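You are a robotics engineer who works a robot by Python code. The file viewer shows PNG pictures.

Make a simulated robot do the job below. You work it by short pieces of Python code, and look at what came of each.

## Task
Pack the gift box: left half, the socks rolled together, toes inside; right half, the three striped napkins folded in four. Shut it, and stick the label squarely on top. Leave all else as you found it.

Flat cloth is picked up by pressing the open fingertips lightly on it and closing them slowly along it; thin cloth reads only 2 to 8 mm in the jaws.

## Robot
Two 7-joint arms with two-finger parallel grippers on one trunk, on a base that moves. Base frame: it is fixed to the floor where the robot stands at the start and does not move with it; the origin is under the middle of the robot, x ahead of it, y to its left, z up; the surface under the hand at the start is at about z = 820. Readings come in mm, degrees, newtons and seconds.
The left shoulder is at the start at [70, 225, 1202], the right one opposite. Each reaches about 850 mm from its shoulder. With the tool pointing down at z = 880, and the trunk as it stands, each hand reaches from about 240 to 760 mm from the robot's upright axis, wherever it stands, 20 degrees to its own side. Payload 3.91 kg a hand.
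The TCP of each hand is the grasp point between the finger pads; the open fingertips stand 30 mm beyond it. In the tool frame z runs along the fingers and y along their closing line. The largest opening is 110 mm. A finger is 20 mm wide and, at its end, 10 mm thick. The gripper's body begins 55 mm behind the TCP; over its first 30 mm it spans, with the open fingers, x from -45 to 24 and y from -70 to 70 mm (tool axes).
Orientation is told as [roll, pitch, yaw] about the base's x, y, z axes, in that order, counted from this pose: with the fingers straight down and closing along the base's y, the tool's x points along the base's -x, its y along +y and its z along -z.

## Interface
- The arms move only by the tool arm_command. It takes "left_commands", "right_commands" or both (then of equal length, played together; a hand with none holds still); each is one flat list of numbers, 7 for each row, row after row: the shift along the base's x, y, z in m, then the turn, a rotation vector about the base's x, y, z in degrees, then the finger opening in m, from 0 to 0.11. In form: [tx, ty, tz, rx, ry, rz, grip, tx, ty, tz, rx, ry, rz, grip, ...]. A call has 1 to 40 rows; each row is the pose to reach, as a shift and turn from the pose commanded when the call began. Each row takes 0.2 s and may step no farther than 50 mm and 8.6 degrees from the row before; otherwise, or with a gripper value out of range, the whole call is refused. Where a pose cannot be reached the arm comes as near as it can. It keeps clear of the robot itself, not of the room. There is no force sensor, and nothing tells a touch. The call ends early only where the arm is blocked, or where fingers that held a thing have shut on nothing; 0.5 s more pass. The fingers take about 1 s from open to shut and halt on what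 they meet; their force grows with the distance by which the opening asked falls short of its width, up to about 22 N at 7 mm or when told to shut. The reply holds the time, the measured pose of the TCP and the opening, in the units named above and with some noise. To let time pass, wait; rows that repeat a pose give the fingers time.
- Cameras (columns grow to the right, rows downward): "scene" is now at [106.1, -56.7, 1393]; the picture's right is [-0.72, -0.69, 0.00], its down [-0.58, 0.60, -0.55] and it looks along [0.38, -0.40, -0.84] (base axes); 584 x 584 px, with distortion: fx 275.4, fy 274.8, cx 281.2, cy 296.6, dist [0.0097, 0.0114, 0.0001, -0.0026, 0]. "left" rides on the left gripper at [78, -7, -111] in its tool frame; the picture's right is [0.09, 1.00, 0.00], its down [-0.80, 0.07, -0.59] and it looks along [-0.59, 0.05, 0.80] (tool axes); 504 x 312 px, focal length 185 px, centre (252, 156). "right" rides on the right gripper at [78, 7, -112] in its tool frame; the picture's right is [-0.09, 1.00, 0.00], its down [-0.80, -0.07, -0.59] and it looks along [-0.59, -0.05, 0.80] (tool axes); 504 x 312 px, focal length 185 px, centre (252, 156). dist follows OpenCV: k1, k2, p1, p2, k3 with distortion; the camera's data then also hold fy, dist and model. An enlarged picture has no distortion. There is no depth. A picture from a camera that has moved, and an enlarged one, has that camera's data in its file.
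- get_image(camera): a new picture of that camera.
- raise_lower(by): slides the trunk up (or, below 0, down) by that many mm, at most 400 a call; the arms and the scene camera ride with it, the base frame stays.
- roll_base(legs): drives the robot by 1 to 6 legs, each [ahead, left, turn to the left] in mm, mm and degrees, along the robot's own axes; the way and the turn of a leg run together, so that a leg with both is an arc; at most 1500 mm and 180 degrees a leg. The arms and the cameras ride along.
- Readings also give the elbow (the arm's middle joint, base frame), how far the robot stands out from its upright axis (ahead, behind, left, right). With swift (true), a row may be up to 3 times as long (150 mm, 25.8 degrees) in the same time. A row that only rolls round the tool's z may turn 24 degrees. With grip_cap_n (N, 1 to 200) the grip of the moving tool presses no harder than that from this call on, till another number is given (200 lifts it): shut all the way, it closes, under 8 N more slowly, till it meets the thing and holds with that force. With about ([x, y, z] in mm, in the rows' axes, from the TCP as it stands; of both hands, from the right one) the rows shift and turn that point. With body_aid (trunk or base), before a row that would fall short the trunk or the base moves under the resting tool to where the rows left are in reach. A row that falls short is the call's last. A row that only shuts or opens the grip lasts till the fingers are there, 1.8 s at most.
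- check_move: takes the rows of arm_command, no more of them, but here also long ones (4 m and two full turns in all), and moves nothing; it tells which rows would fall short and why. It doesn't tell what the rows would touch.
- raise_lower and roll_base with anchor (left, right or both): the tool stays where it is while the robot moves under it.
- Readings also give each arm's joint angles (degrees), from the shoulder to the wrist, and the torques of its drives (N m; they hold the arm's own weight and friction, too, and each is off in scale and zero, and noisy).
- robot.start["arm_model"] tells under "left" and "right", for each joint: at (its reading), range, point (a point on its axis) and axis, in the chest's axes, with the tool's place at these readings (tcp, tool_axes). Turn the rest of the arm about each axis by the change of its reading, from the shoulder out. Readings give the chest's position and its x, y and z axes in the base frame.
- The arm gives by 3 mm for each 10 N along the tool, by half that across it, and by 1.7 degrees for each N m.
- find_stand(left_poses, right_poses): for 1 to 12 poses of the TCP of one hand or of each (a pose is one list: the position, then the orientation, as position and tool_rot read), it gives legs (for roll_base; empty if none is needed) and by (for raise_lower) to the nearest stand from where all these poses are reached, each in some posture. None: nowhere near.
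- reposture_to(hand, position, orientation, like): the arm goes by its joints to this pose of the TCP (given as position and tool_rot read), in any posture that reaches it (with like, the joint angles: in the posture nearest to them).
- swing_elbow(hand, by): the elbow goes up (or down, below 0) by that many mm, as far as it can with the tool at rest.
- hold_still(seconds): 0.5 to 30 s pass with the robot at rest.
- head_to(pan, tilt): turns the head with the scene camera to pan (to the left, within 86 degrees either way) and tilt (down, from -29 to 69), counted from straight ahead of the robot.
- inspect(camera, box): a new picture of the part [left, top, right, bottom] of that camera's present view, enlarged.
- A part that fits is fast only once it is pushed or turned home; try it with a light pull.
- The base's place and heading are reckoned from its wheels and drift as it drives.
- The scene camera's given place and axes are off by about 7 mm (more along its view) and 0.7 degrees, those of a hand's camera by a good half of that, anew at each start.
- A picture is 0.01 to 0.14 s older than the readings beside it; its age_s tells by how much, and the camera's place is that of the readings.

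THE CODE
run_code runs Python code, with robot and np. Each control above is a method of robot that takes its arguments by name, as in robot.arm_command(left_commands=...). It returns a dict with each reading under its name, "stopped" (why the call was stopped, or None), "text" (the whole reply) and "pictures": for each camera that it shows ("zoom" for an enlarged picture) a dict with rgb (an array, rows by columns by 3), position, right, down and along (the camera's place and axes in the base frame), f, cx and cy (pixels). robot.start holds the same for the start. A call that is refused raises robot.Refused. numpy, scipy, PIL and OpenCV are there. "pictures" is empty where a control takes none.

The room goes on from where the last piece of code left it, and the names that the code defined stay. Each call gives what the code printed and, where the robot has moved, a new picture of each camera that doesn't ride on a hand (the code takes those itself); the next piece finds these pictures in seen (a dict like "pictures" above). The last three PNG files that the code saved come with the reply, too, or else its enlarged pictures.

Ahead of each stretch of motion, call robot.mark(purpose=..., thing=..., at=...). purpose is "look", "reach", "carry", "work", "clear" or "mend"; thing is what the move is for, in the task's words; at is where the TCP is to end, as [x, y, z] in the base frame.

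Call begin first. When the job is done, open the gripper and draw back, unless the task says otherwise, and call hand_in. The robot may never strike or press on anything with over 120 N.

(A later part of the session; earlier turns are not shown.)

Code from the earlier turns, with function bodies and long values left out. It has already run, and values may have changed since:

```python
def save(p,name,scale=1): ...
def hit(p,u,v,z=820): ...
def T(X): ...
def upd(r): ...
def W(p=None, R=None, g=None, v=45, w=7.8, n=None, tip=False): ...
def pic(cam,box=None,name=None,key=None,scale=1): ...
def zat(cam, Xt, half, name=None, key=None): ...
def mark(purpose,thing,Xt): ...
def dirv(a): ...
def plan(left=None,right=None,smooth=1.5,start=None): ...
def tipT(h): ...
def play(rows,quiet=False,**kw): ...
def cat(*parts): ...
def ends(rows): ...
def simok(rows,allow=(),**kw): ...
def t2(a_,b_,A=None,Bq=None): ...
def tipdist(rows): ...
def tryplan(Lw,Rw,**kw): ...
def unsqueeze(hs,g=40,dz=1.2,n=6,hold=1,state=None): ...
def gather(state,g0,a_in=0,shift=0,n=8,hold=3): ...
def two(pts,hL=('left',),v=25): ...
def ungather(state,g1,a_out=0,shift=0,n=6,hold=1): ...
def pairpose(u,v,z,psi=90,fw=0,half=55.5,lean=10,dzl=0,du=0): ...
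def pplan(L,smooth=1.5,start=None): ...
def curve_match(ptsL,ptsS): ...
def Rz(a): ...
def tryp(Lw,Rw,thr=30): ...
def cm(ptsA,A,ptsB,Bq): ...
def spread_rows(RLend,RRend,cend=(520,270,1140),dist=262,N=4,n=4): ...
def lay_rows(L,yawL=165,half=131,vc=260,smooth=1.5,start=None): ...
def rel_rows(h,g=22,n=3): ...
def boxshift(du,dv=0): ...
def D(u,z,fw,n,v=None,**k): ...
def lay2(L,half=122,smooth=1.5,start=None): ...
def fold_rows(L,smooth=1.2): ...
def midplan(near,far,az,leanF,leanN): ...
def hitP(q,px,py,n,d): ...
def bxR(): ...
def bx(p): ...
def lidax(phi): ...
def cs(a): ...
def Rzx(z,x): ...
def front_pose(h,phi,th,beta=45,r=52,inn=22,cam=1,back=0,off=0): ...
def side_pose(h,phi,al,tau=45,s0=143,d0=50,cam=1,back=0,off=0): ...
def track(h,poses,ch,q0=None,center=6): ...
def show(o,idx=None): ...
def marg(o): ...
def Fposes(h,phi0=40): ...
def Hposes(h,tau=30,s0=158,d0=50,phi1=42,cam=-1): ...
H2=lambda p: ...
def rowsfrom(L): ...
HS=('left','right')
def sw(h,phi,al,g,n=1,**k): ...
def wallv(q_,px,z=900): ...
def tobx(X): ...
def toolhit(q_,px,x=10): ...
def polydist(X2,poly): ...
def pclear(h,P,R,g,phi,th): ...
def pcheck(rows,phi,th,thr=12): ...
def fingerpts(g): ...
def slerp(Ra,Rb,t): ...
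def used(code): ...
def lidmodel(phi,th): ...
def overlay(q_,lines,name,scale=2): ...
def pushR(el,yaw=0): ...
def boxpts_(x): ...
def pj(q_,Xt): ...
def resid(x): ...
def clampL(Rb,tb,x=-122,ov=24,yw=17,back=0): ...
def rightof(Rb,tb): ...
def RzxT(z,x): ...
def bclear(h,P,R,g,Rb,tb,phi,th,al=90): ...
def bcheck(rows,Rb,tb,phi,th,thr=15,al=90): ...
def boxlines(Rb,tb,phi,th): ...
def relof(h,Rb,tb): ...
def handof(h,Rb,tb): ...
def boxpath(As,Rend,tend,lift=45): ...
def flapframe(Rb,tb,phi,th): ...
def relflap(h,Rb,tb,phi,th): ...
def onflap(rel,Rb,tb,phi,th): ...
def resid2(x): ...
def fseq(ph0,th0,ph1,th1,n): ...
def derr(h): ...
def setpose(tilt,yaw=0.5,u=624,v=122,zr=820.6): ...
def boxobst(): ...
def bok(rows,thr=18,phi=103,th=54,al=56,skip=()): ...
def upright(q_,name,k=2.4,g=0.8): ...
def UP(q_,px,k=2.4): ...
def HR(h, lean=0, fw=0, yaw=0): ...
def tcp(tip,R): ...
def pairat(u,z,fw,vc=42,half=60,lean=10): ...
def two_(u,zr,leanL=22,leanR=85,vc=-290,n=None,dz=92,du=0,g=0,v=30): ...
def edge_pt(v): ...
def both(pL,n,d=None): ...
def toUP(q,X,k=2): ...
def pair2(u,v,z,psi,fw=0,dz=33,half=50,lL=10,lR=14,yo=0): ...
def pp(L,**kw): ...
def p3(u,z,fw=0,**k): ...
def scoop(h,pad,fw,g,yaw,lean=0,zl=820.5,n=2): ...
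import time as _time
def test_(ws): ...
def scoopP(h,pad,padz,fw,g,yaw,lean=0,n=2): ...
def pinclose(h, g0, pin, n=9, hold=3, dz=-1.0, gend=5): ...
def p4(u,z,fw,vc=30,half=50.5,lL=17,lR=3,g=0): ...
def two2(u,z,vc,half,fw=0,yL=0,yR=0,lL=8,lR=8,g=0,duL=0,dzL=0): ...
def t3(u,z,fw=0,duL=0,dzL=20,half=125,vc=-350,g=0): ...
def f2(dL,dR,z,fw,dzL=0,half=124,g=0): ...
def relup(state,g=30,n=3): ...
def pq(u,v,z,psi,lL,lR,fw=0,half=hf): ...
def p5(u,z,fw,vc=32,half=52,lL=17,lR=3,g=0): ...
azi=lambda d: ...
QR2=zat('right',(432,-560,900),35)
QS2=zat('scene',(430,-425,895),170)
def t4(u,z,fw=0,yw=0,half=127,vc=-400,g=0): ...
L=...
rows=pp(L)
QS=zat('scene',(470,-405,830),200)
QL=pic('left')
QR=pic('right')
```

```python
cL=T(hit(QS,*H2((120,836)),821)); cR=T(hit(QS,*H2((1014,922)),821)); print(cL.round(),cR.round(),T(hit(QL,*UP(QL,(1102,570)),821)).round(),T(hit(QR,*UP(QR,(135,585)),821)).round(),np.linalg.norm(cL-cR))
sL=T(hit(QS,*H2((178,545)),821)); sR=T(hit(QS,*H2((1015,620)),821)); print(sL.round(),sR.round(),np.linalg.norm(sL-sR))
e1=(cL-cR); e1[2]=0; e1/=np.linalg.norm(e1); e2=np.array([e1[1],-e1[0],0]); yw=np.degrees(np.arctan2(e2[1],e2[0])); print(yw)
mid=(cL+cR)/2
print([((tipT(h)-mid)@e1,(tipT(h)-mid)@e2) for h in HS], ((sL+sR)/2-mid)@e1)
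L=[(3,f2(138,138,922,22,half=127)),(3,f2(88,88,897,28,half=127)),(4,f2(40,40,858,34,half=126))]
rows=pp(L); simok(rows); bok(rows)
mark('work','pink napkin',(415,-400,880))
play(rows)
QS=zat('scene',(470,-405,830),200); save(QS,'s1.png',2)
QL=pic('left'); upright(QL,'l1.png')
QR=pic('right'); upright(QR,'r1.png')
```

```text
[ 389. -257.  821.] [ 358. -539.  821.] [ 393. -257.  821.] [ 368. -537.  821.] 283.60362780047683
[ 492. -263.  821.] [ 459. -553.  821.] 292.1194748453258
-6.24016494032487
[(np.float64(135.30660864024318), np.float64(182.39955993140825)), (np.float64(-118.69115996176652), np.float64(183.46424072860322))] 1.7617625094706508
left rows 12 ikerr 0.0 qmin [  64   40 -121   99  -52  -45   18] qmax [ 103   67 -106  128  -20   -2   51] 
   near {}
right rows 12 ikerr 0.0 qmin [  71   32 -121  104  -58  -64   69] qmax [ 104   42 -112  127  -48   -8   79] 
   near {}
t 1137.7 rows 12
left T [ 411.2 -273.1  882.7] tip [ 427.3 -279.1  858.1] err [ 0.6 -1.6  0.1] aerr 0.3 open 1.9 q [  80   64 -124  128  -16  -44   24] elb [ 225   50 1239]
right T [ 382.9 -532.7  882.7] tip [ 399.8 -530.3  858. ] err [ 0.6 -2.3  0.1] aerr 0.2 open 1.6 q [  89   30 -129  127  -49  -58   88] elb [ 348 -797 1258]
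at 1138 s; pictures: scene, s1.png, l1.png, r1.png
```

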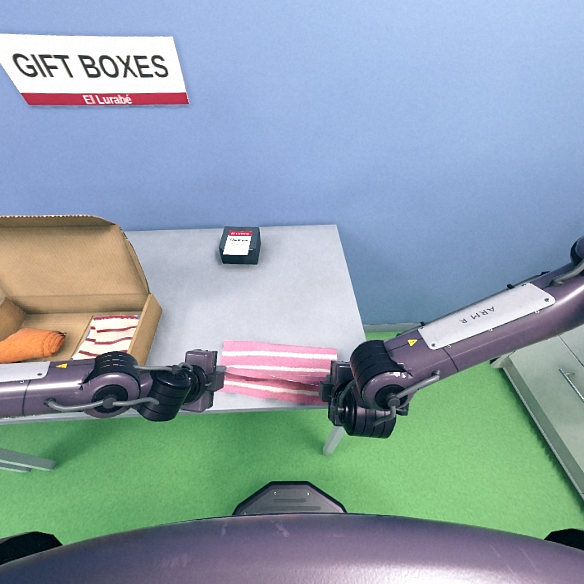

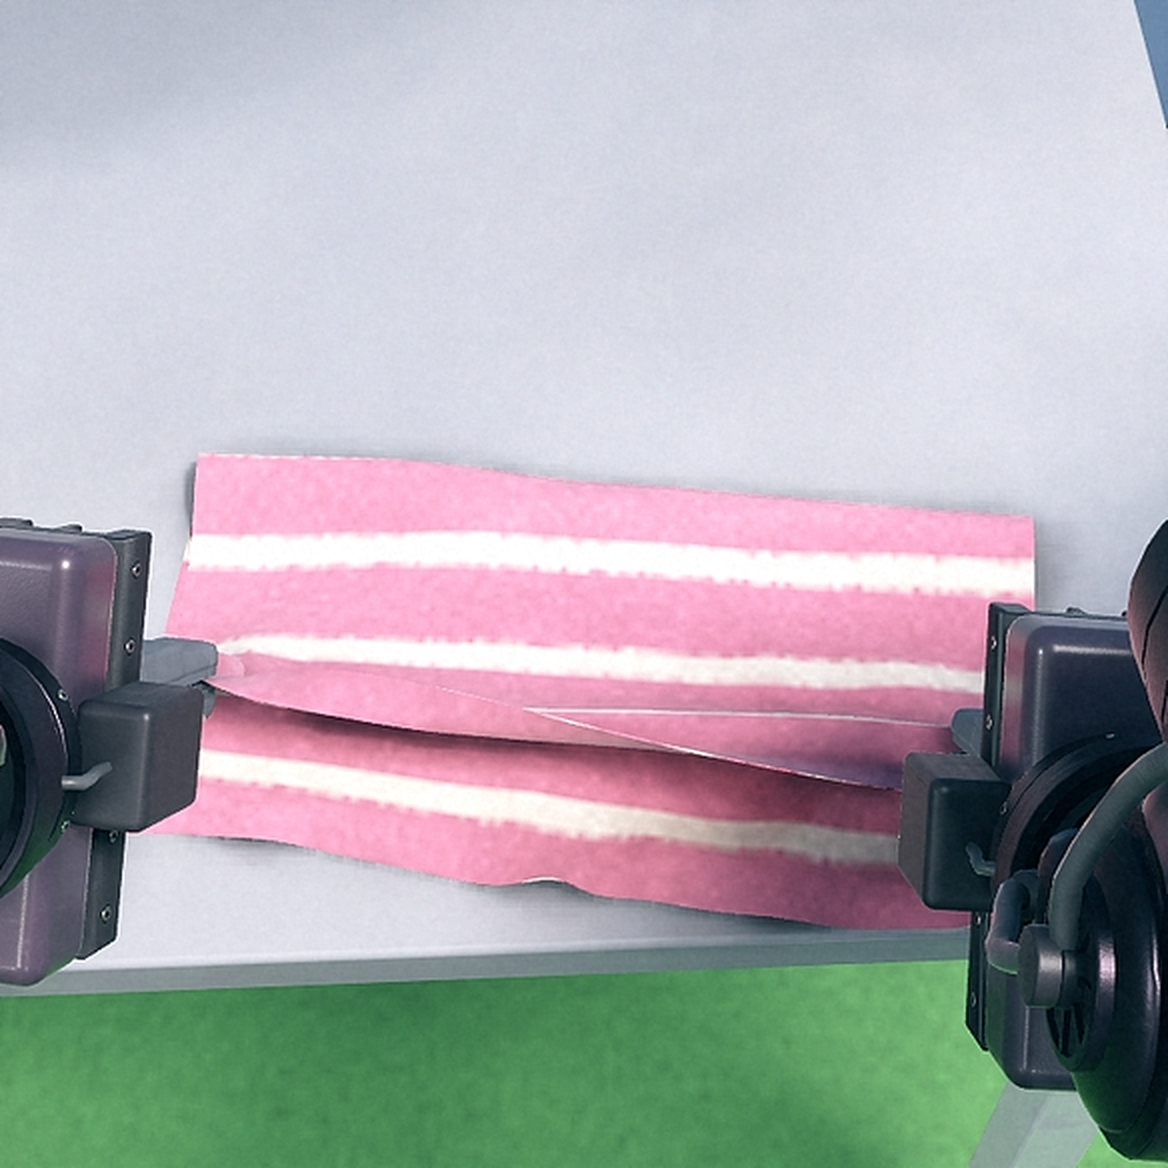

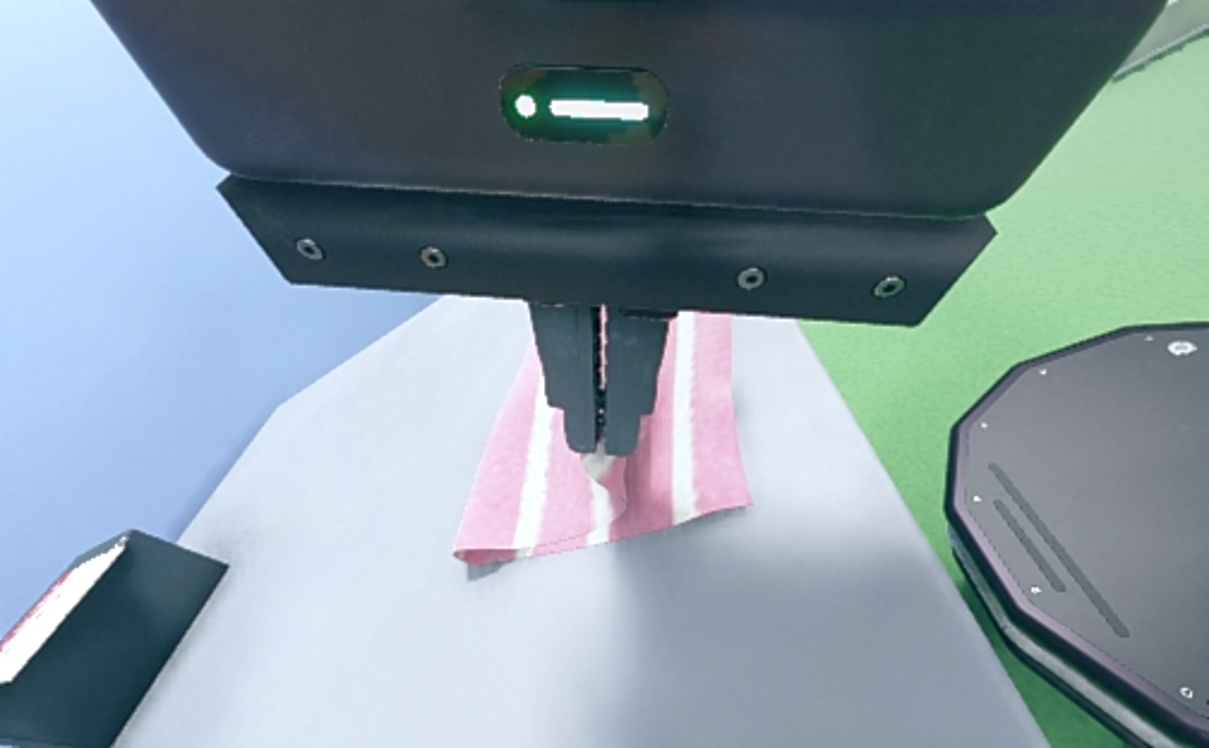

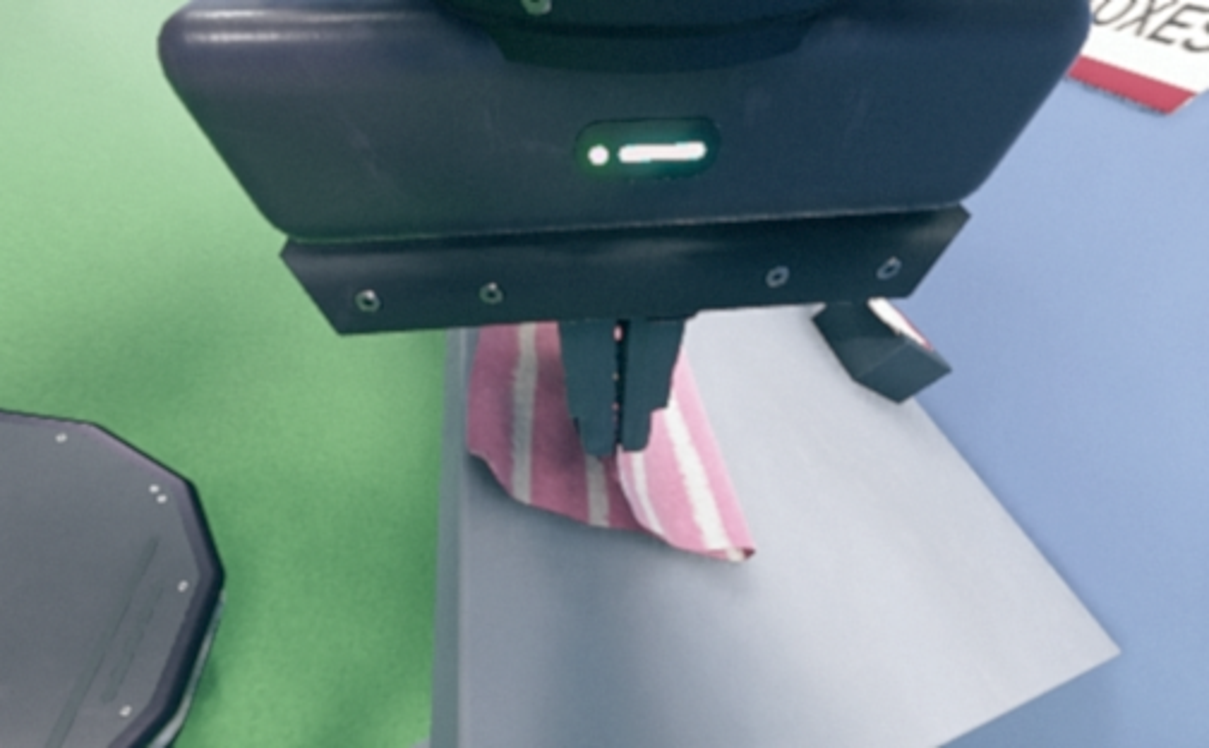

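```python
for nm,p,z in [('foldL',(198,454),828),('foldM',(600,484),826),('foldR',(1033,517),826),('hemL',(170,835),821),('hemM',(600,897),821),('hemR',(880,928),821),('flap',(450,730),848),('ridge',(750,710),866),('edge',(800,775),856)]:
    X=T(hit(QS,*H2(p),z)); print(nm,round((X-mid)@e1),round((X-mid)@e2))
q=zat('scene',(415,-450,850),85); save(q,'s1.png',2)
q2=zat('scene',(420,-345,850),85); save(q2,'s2.png',2)
QR2=zat('right',tipT('right')+[10,0,-15],50); upright(QR2,'r1.png',k=2.2)
```

```text
foldL 148 138
foldM 2 140
foldR -151 141
hemL 127 3
hemM -13 -3
hemR -100 -4
flap 39 35
ridge -56 43
edge -72 28
at 1138 s; pictures: s1.png, s2.png, r1.png
```

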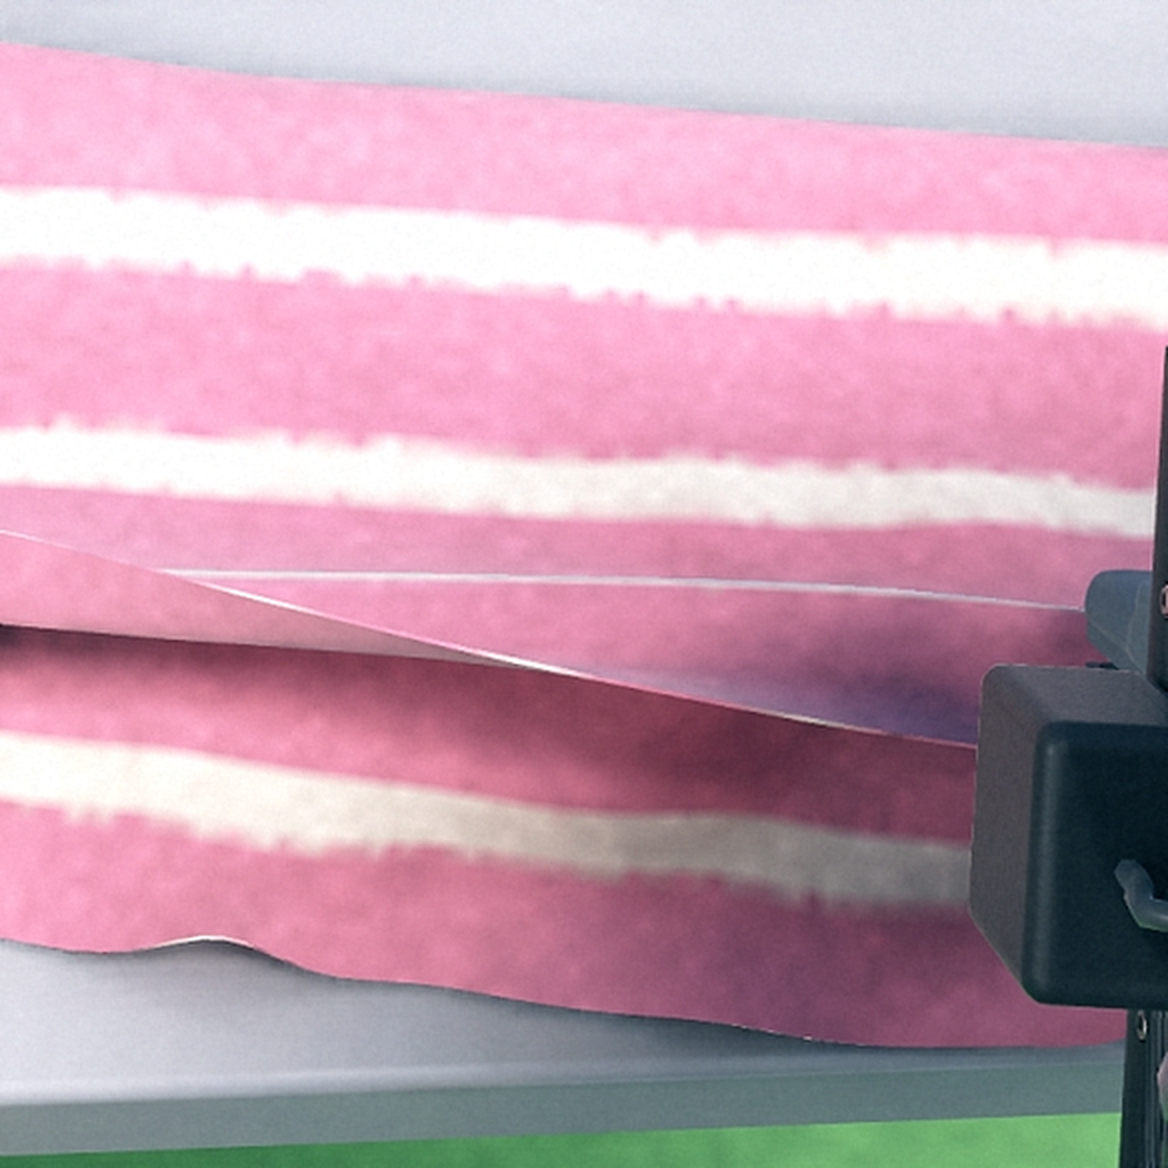

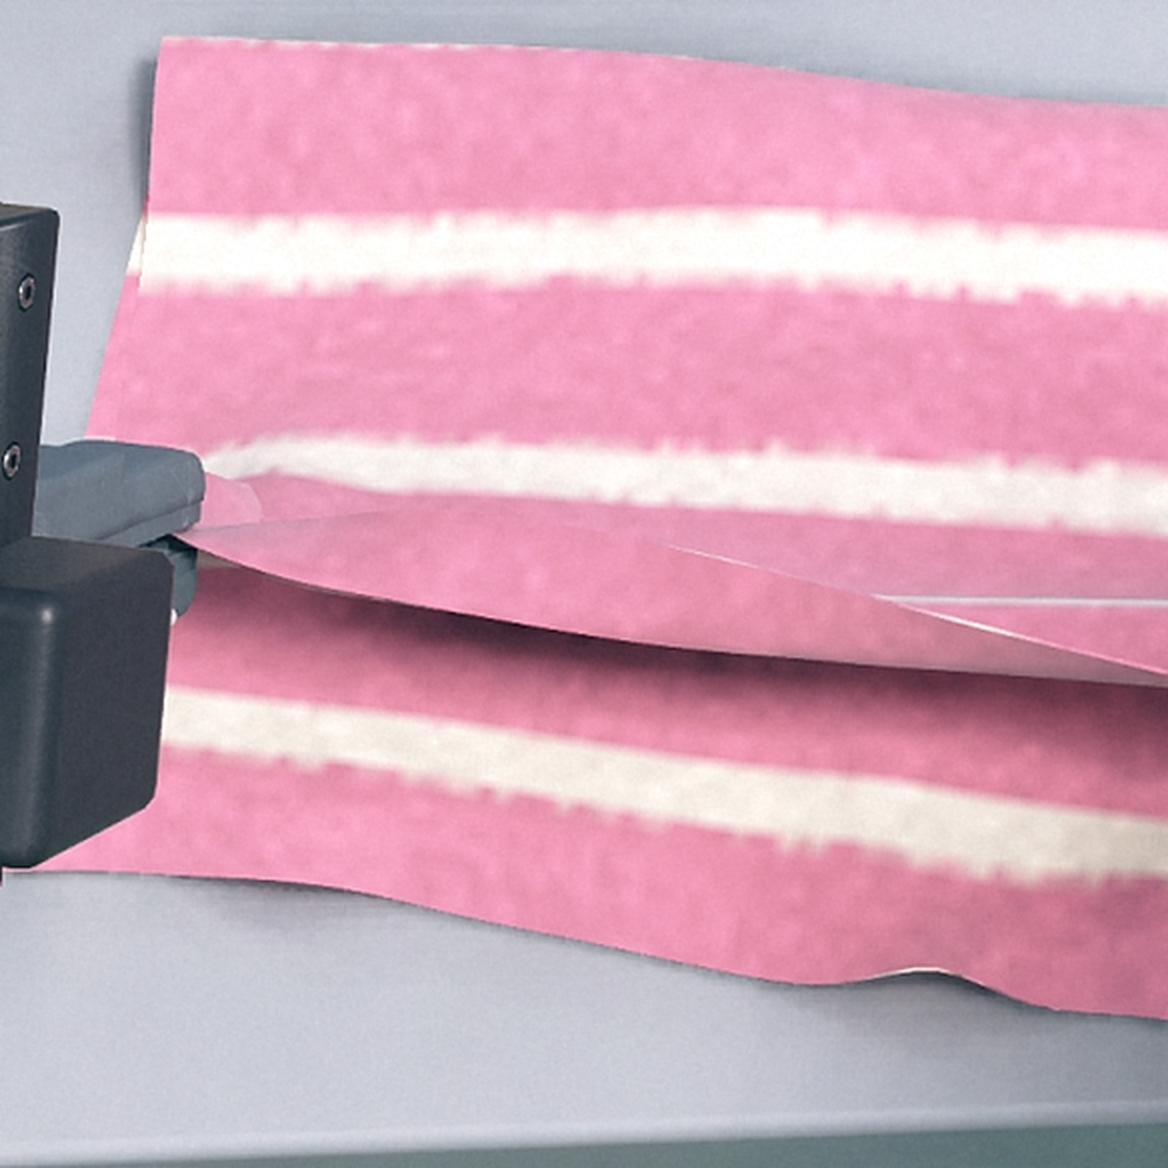

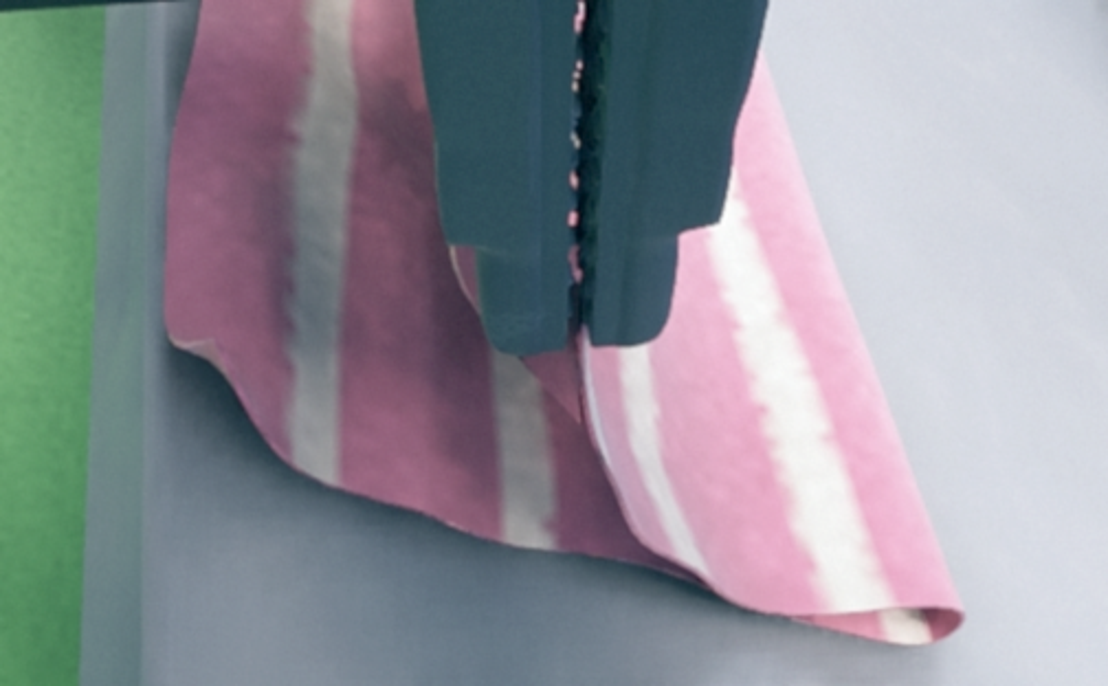

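```python
r1=pp([(3,f2(41,41,838,36,half=127))],smooth=0.6); e=ends(r1)
r2={h:relup(e[h]) for h in HS}
r3=pp([(2,f2(34,34,858,34,half=129,g=30)),(3,f2(30,30,910,15,half=138,g=34))],start=ends(r2),smooth=0.8)
rows=cat(r1,r2,r3); simok(rows); bok(rows)
mark('clear','pink napkin',(400,-400,940))
play(rows)
QS=zat('scene',(450,-405,830),170); save(QS,'s1.png',2)
QL=pic('left'); upright(QL,'l1.png')
QR=pic('right'); upright(QR,'r1.png')
```

```text
left rows 14 ikerr 0.0 qmin [  54   62 -119  125  -69  -45   10] qmax [ 74  69 -84 129  -8 -23  50] 
   near {('finger', 'table'): (8, 6)}
right rows 14 ikerr 0.0 qmin [  58   33 -127  125  -77  -66   56] qmax [ 85  47 -86 129 -32 -32  83] 
   near {('finger', 'table'): (8, 6)}
t 1141.6 rows 14
left T [ 411.1 -260.7  939. ] tip [ 418.4 -265.6  910.3] err [ 0.2 -1.2  0.3] aerr 0.2 open 32.9 q [  89   61 -107  127  -60  -20   53] elb [ 244   42 1267]
right T [ 379.7 -543.8  938.7] tip [ 387.9 -540.5  910. ] err [-0.3 -1.7  0. ] aerr 0.4 open 32.5 q [  94   42 -114  130  -63  -26   89] elb [ 318 -847 1286]
at 1142 s; pictures: scene, s1.png, l1.png, r1.png
```

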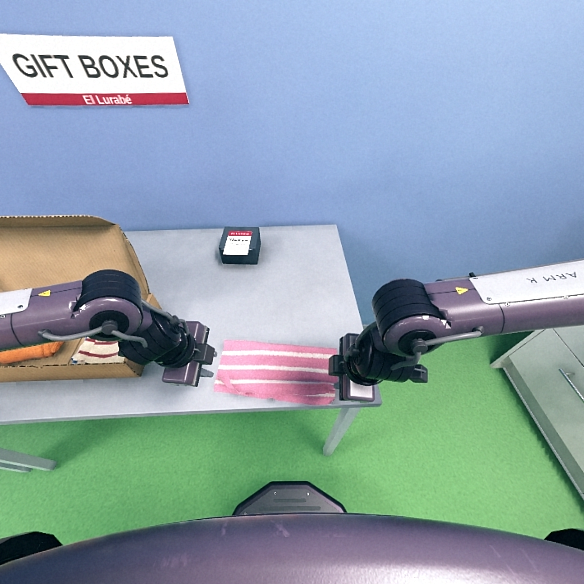

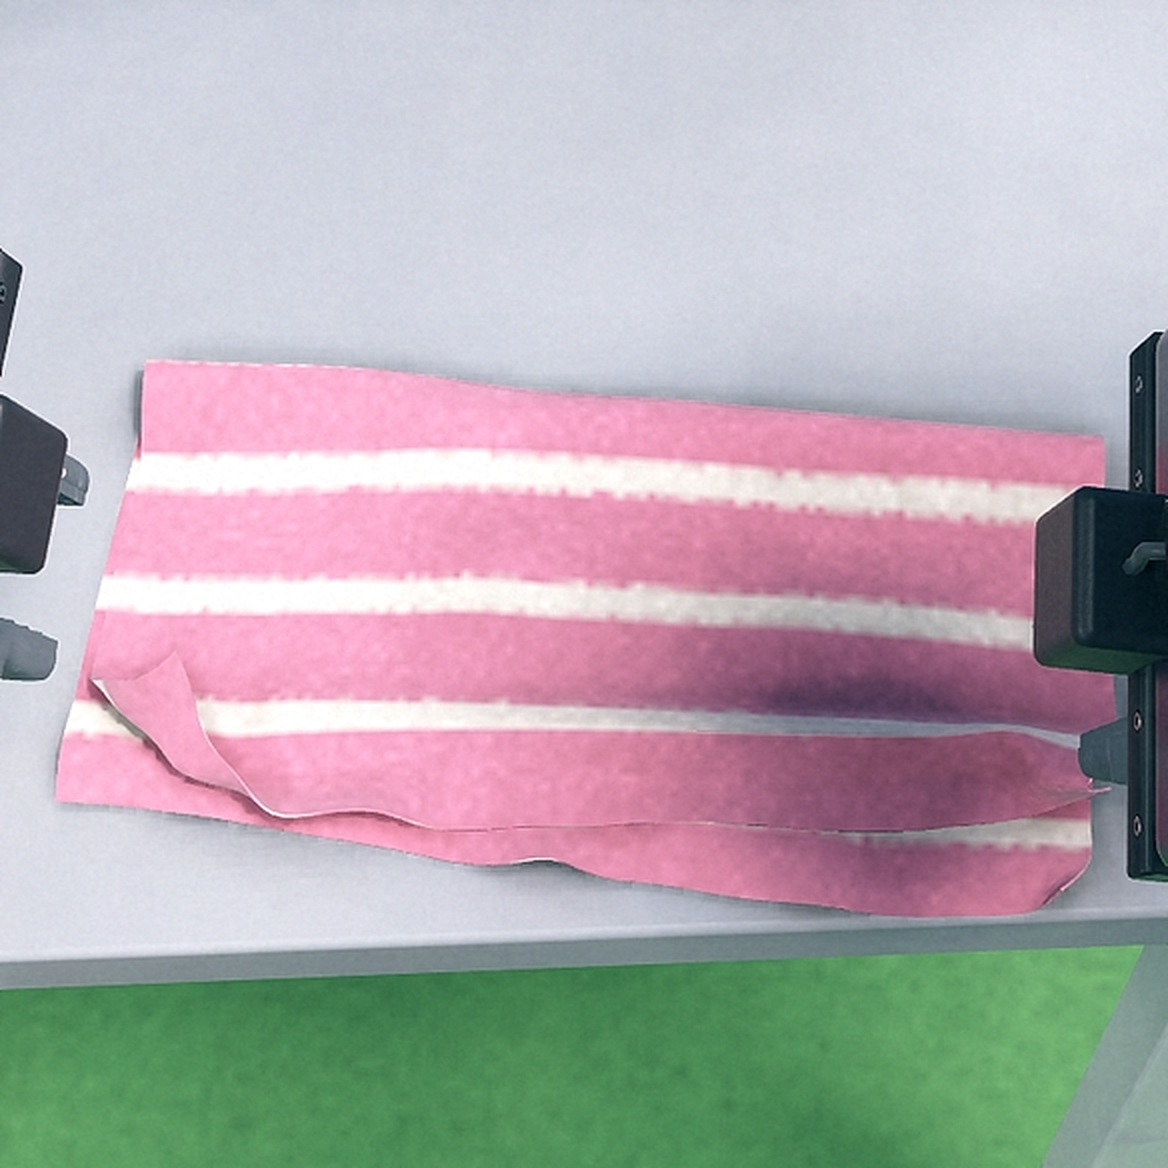

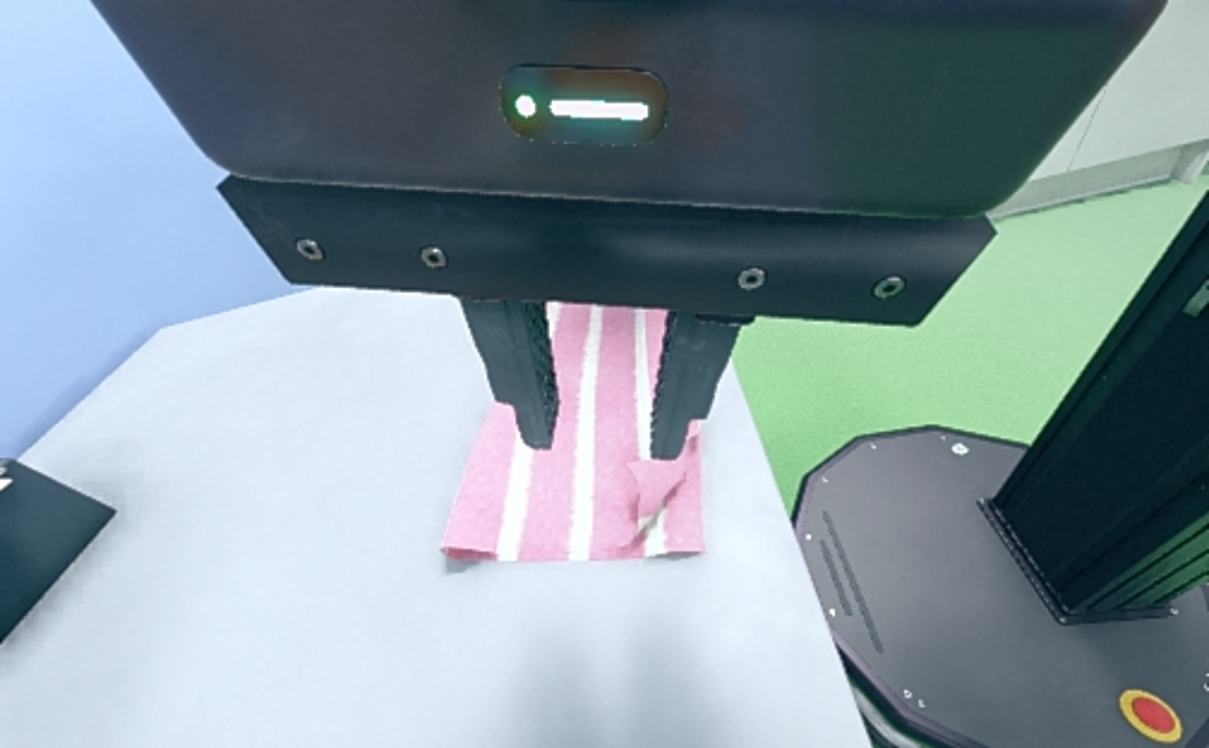

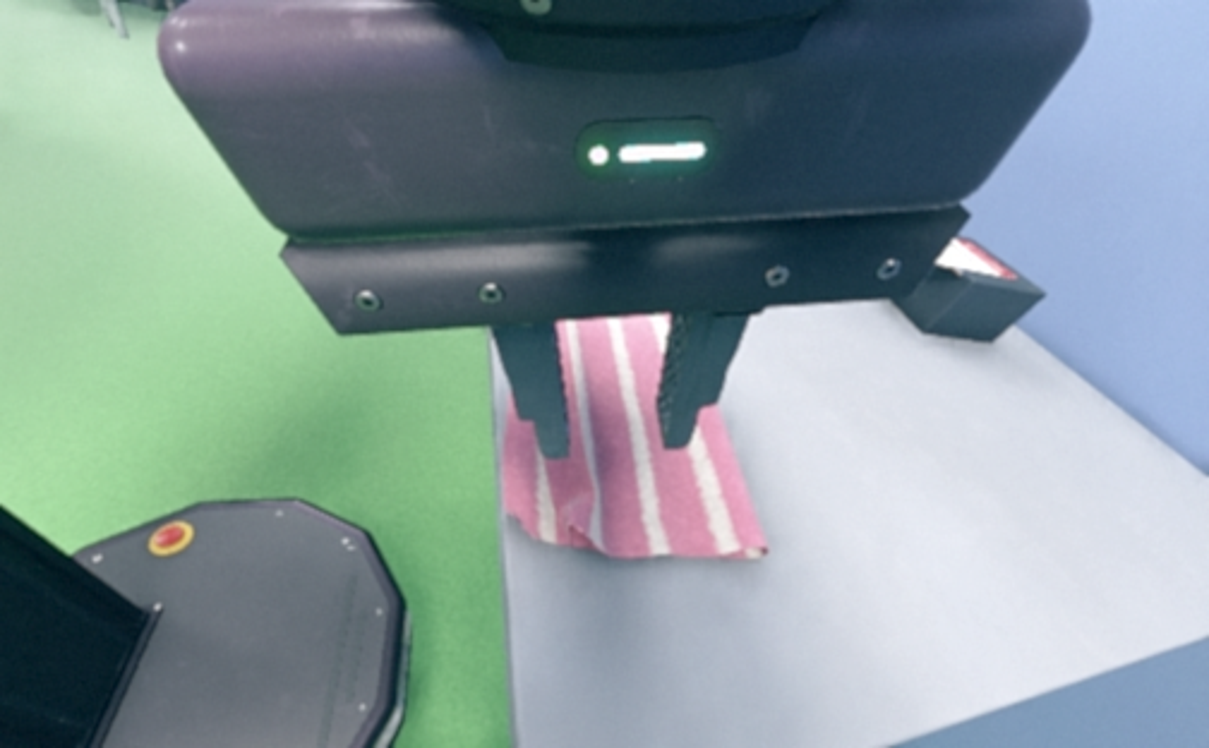

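```python
QL2=zat('left',mid+125*e1+28*e2+[0,0,6],45); upright(QL2,'l1.png',k=2.2)
QR2=zat('right',mid-135*e1+35*e2+[0,0,6],45); upright(QR2,'r1.png',k=2.2)
dc,er=t2(UP(QL,(626,462)),H2((174,652)),QL,QS); print(dc,er,(dc-mid)@e1,(dc-mid)@e2)
dr,er=t2(UP(QR,(568,527)),H2((1110,789)),QR,QS); print(dr,er,(dr-mid)@e1,(dr-mid)@e2)
for nm,p,z in [('tipL',(57,801),821),('bendA',(92,680),826),('bendB',(275,815),824),('topM',(560,826),823),('loM',(560,868),821),('topR',(900,831),823),('loR',(900,914),821)]:
    X=T(hit(QS,*H2(p),z)); print(nm,round((X-mid)@e1),round((X-mid)@e2))
```

```text
[ 422.2 -292.   851.7] [0.6, 0.6] 111.06501881852593 37.09850761319005
[ 382.9 -546.1  845.1] [0.8, 0.8] -145.80120369001983 25.651074093388615
tipL 142 3
bendA 139 37
bendB 80 4
topM 1 9
loM 0 -2
topR -92 16
loR -93 -5
at 1142 s; pictures: l1.png, r1.png
```

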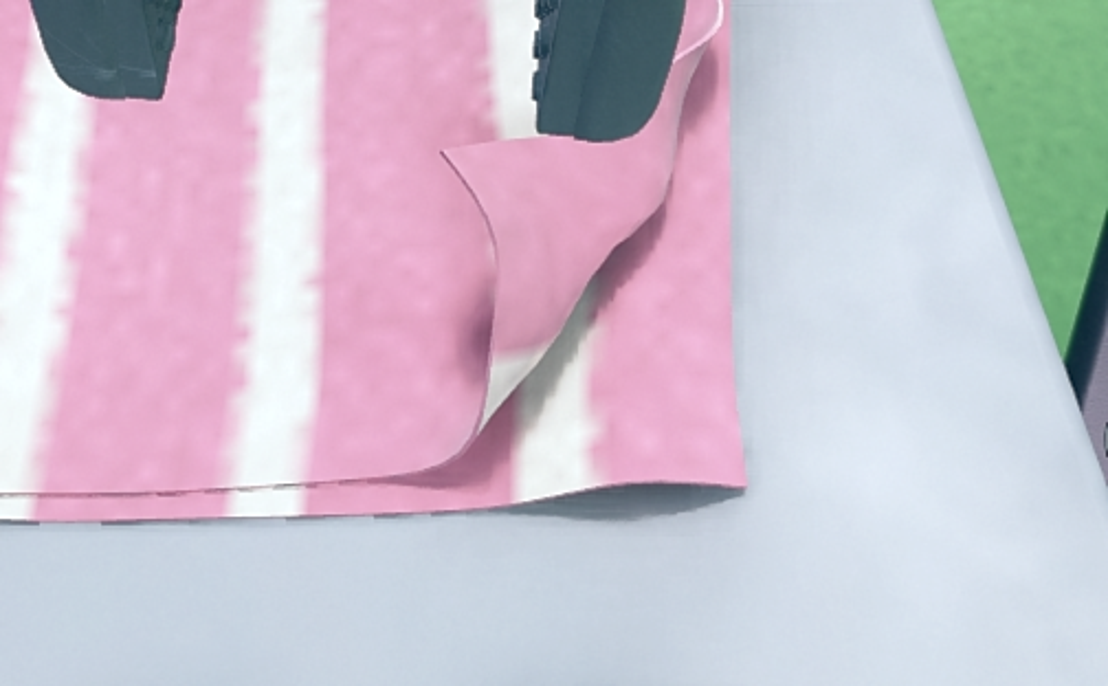

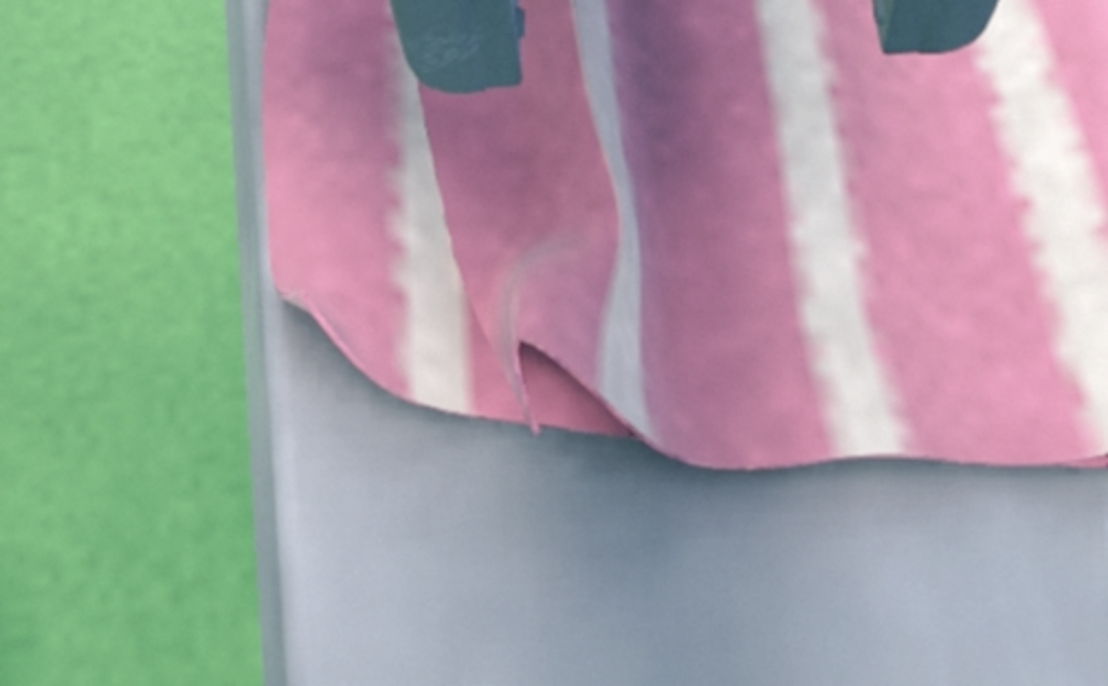

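```python
def E(a,b,z): X=mid+a*e1+b*e2; return (X[0],X[1],z)
RbL=HR('left',3,0,yw-18); RbR=HR('right',3,0,yw+4)
Lw=[W(E(104,92,868),RbL,34,tip=True,n=4),W(E(104,88,826),RbL,34,tip=True,n=3),W(E(135,-6,826),RbL,34,tip=True,n=8),W(E(137,-12,862),RbL,34,tip=True,n=3)]
Rw=[W(E(-128,92,868),RbR,34,tip=True,n=4),W(E(-128,88,826),RbR,34,tip=True,n=3),W(E(-135,-6,826),RbR,34,tip=True,n=8),W(E(-136,-10,862),RbR,34,tip=True,n=3)]
print(np.round(T(RbL[:,1]),2), (np.array(E(135,-6,0))-E(104,88,0))/99)
rows=plan(Lw,Rw,smooth=0.7); simok(rows,allow=('table',)); bok(rows)
mark('work','pink napkin',(370,-398,892))
play(rows)
QS=zat('scene',(450,-405,830),170); save(QS,'s1.png',2)
QL=pic('left'); upright(QL,'l1.png')
QR=pic('right'); upright(QR,'r1.png')
```

```text
[ 0.91 -0.41  0.  ] [-0.91  0.41  0.  ]
left rows 19 ikerr 0.0 qmin [  80   32 -110   92  -69  -17   35] qmax [  88   56 -106  122  -62   -2   51] 
   near {('finger', 'table'): (7, 7)}
right rows 19 ikerr 0.0 qmin [  79   30 -112   98  -69  -22   69] qmax [  93   41 -110  126  -63   -4   85] 
   near {('finger', 'table'): (7, 7)}
t 1145.9 rows 19
left T [ 376.7 -260.6  892. ] tip [ 376.2 -262.1  862. ] err [-0.1 -1.2  0. ] aerr 0.2 open 32.9 q [  88   49 -112  119  -67  -11   43] elb [ 291    4 1260]
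right T [ 348.5 -536.2  891.9] tip [ 348.6 -534.5  861.9] err [ 0.1 -2.1 -0.1] aerr 0.2 open 32.5 q [  89   35 -115  121  -65  -14   86] elb [ 338 -817 1263]
at 1146 s; pictures: scene, s1.png, l1.png, r1.png
```

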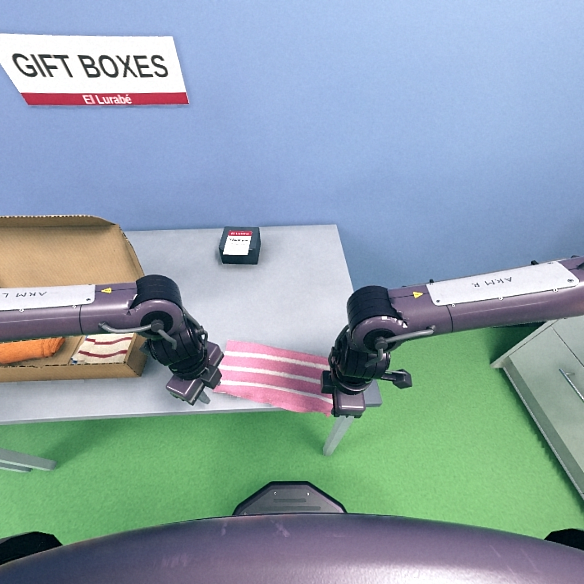

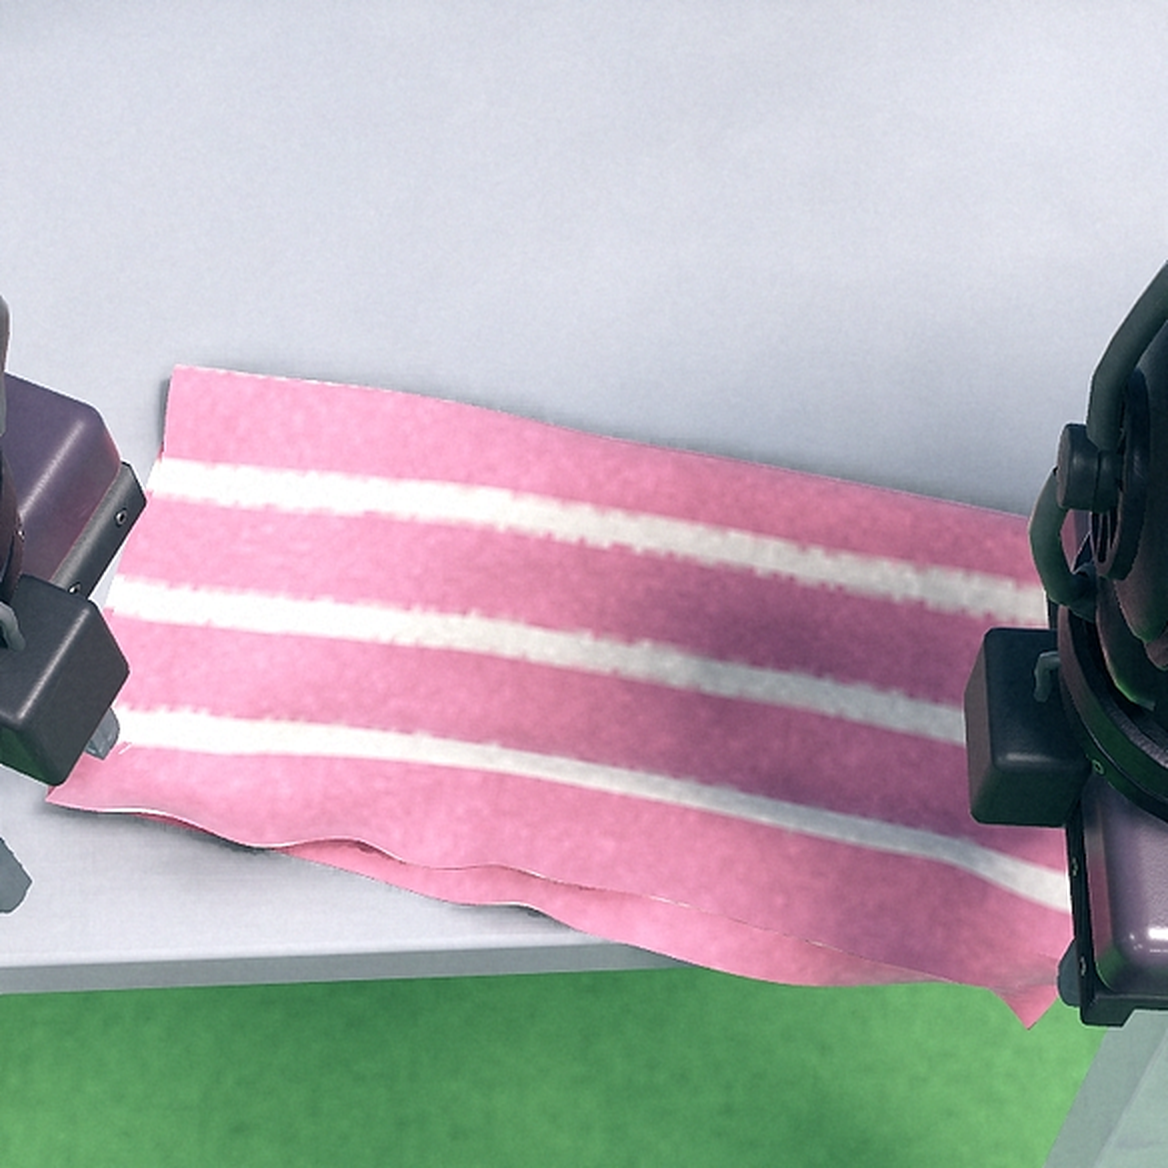

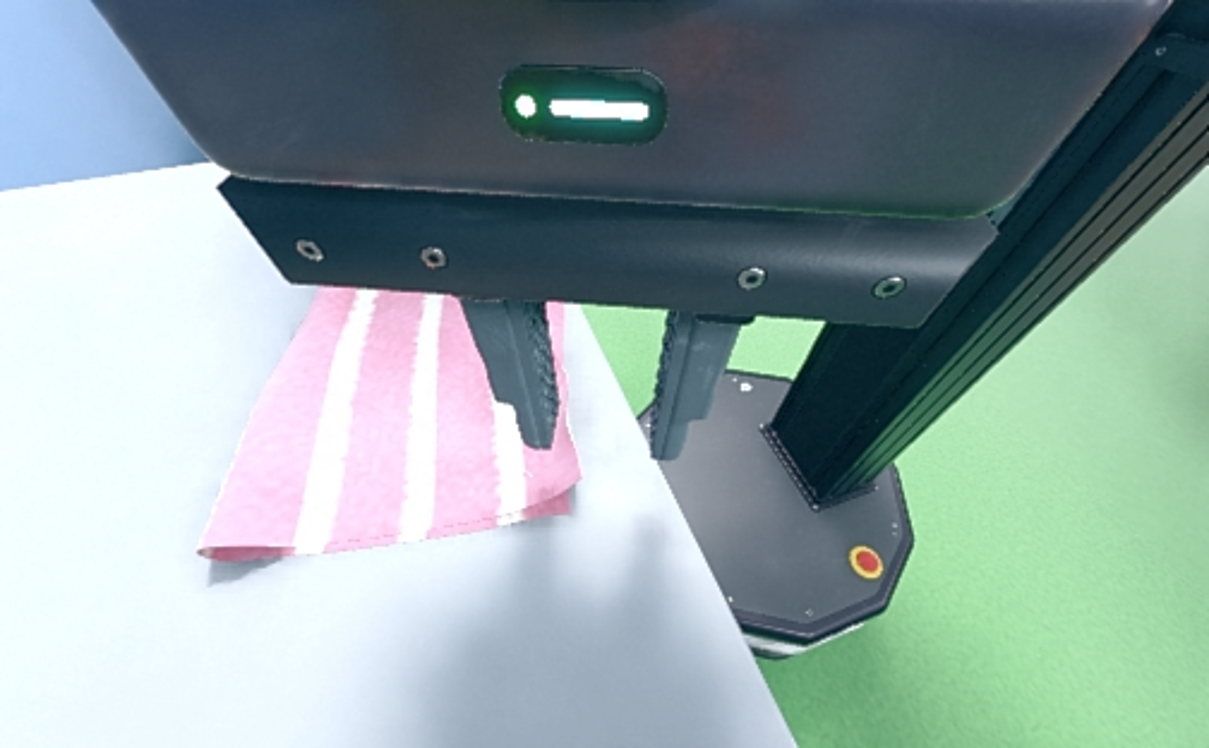

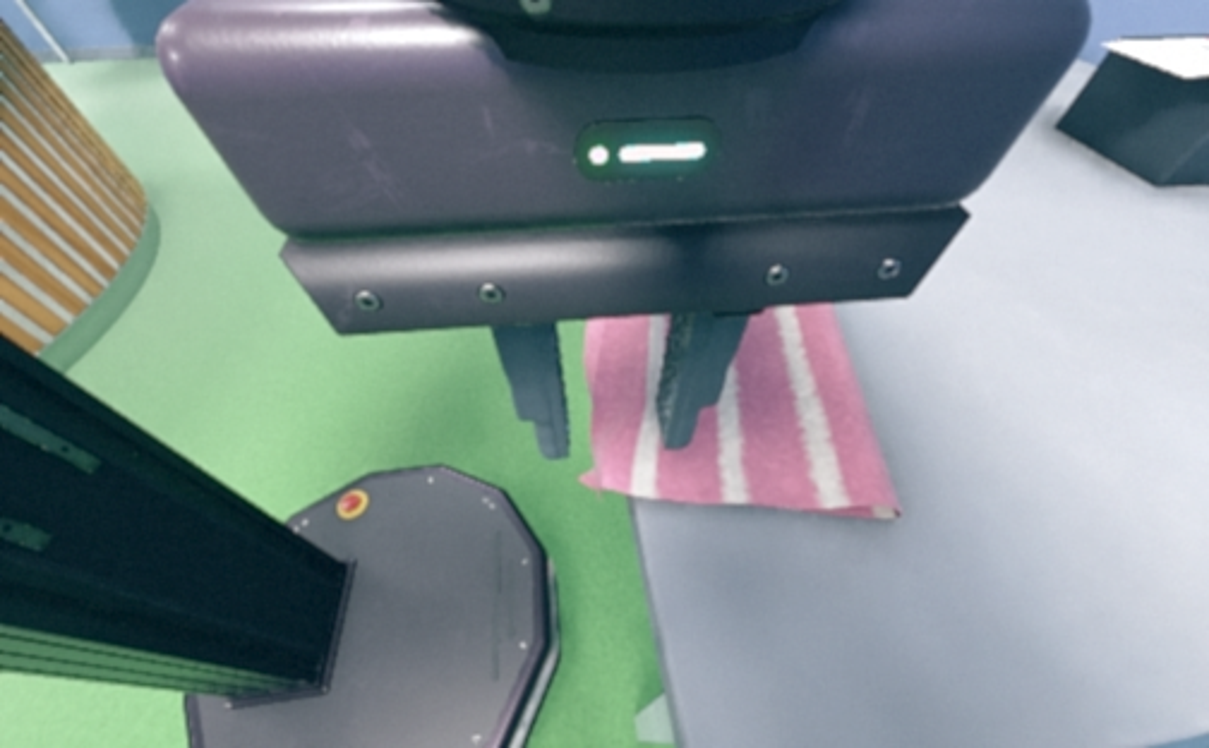

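```python
nL=T(hit(QL,*UP(QL,(570,515)),821)); nR=T(hit(QR,*UP(QR,(590,490)),819)); fL=T(hit(QL,*UP(QL,(198,552)),829)); fR=T(hit(QR,*UP(QR,(900,515)),824))
print(nL.round(),nR.round(),fL.round(),fR.round(),T(hit(QS,*H2((173,366)),829)).round(),T(hit(QS,*H2((1030,1028)),822)).round(),np.linalg.norm(nL-nR),np.linalg.norm(fL-fR))
mN=(nL+nR)/2; mF=(fL+fR)/2; d=mF-mN; print(mN.round(1),mF.round(1),azi(d),azi(nL-nR),azi(fL-fR))
print([T(hit(QS,*H2(p),z)).round(1) for p,z in [((440,897),821),((620,953),821),((440,867),823),((620,892),823),((600,435),826)]])
yn=78; dE=dirv(yn); dI=dirv(yn-90)
fM=T(hit(QS,*H2((600,435)),826)); fM=fM+dE*((mF-fM)@dE)
pF=fM-22*dI; pF[2]=0
RLm=HR('left',13,0,yn); RRm=HR('right',8,0,yn)
pN=mN+33*dI; pN[2]=0
print(pF,pN)
rows=plan([W((375,-320,900),HR('left',8,0,25),36,tip=True,n=7),W((pN[0]-8,pN[1],868),RLm,36,tip=True,n=7)],[W((440,-500,895),HR('right',6,0,38),38,tip=True,n=7),W((pF[0],pF[1],840),RRm,38,tip=True,n=7)])
print(tipdist(rows)); simok(rows); bok(rows)
```

```text
[ 395. -253.  821.] [ 339. -537.  819.] [ 527. -281.  829.] [ 464. -567.  824.] [ 527. -276.  829.] [ 329. -521.  822.] 288.98751292641356 293.1171093176707
[ 366.8 -395.2  820. ] [ 495.5 -424.2  826.5] -12.716794776650854 78.7830015597794 77.4040131536927
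[array([ 365.2, -365.7,  821. ]), array([ 349.8, -414.4,  821. ]), array([ 372.6, -365.5,  823. ]), array([ 365.2, -414.5,  823. ]), array([ 502.5, -409.2,  826. ])]
[ 477.64 -420.39    0.  ] [ 399.12 -402.02    0.  ]
[268, 256, 243, 231, 219, 209, 199, 189, 171, 152, 135, 119, 106, 97, 93, 93]
left rows 16 ikerr 0.0 qmin [  80   23 -112  114  -74  -28   45] qmax [  88   49 -104  124  -67  -11  167] 
   near {}
right rows 16 ikerr 0.0 qmin [  88    2 -117   71  -65  -13   -8] qmax [  94   34 -112  120  -64   14   82] 
   near {('finger', 'table'): (21, 15)}
at 1146 s; pictures: scene
```

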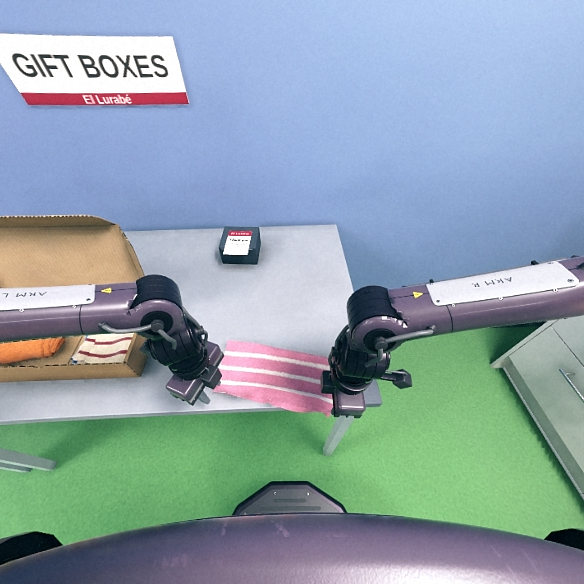

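```python
pF=pF+[0,2,0]
rows=plan([W((370,-320,900),HR('left',8,0,24),36,tip=True,n=7),W((pN[0]-14,pN[1]+4,862),HR('left',14,0,74),36,tip=True,n=7),W(n=4)],[W((440,-500,895),HR('right',6,0,38),38,tip=True,n=7),W((pF[0],pF[1],846),RRm,38,tip=True,n=7),W((pF[0],pF[1],821.0),RRm,38,tip=True,n=4)])
print(tipdist(rows)); simok(rows,allow=('table',)); bok(rows)
mark('reach','pink napkin',(pF[0],pF[1],851))
play(rows)
QR=pic('right'); upright(QR,'r0.png')
QL=pic('left'); upright(QL,'l1.png')
```

```text
[268, 256, 243, 231, 219, 209, 200, 190, 173, 154, 137, 122, 109, 101, 97, 97, 99, 100, 102, 103]
left rows 20 ikerr 0.0 qmin [  77   25 -112  115  -73  -32   45] qmax [  88   49 -103  124  -67  -11  162] 
   near {}
right rows 20 ikerr 0.0 qmin [  84    2 -117   67  -66  -13  -11] qmax [  94   34 -112  120  -64   15   82] 
   near {('finger', 'table'): (2, 19)}
t 1150.1 rows 20
left T [ 377.3 -397.9  891.6] tip [ 384.3 -399.8  862.5] err [-0.8 -1.9  0.5] aerr 0.3 open 32.9 q [  76   25 -102  116  -74  -33  162] elb [ 353 -102 1207]
right T [ 482.2 -420.9  852.3] tip [ 478.  -419.9  822.6] err [ 0.5 -1.6  1.6] aerr 0.2 open 37.8 q [  90   -1 -124   70  -58   18   -4] elb [ 381 -642 1264]
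at 1150 s; pictures: scene, r0.png, l1.png
```

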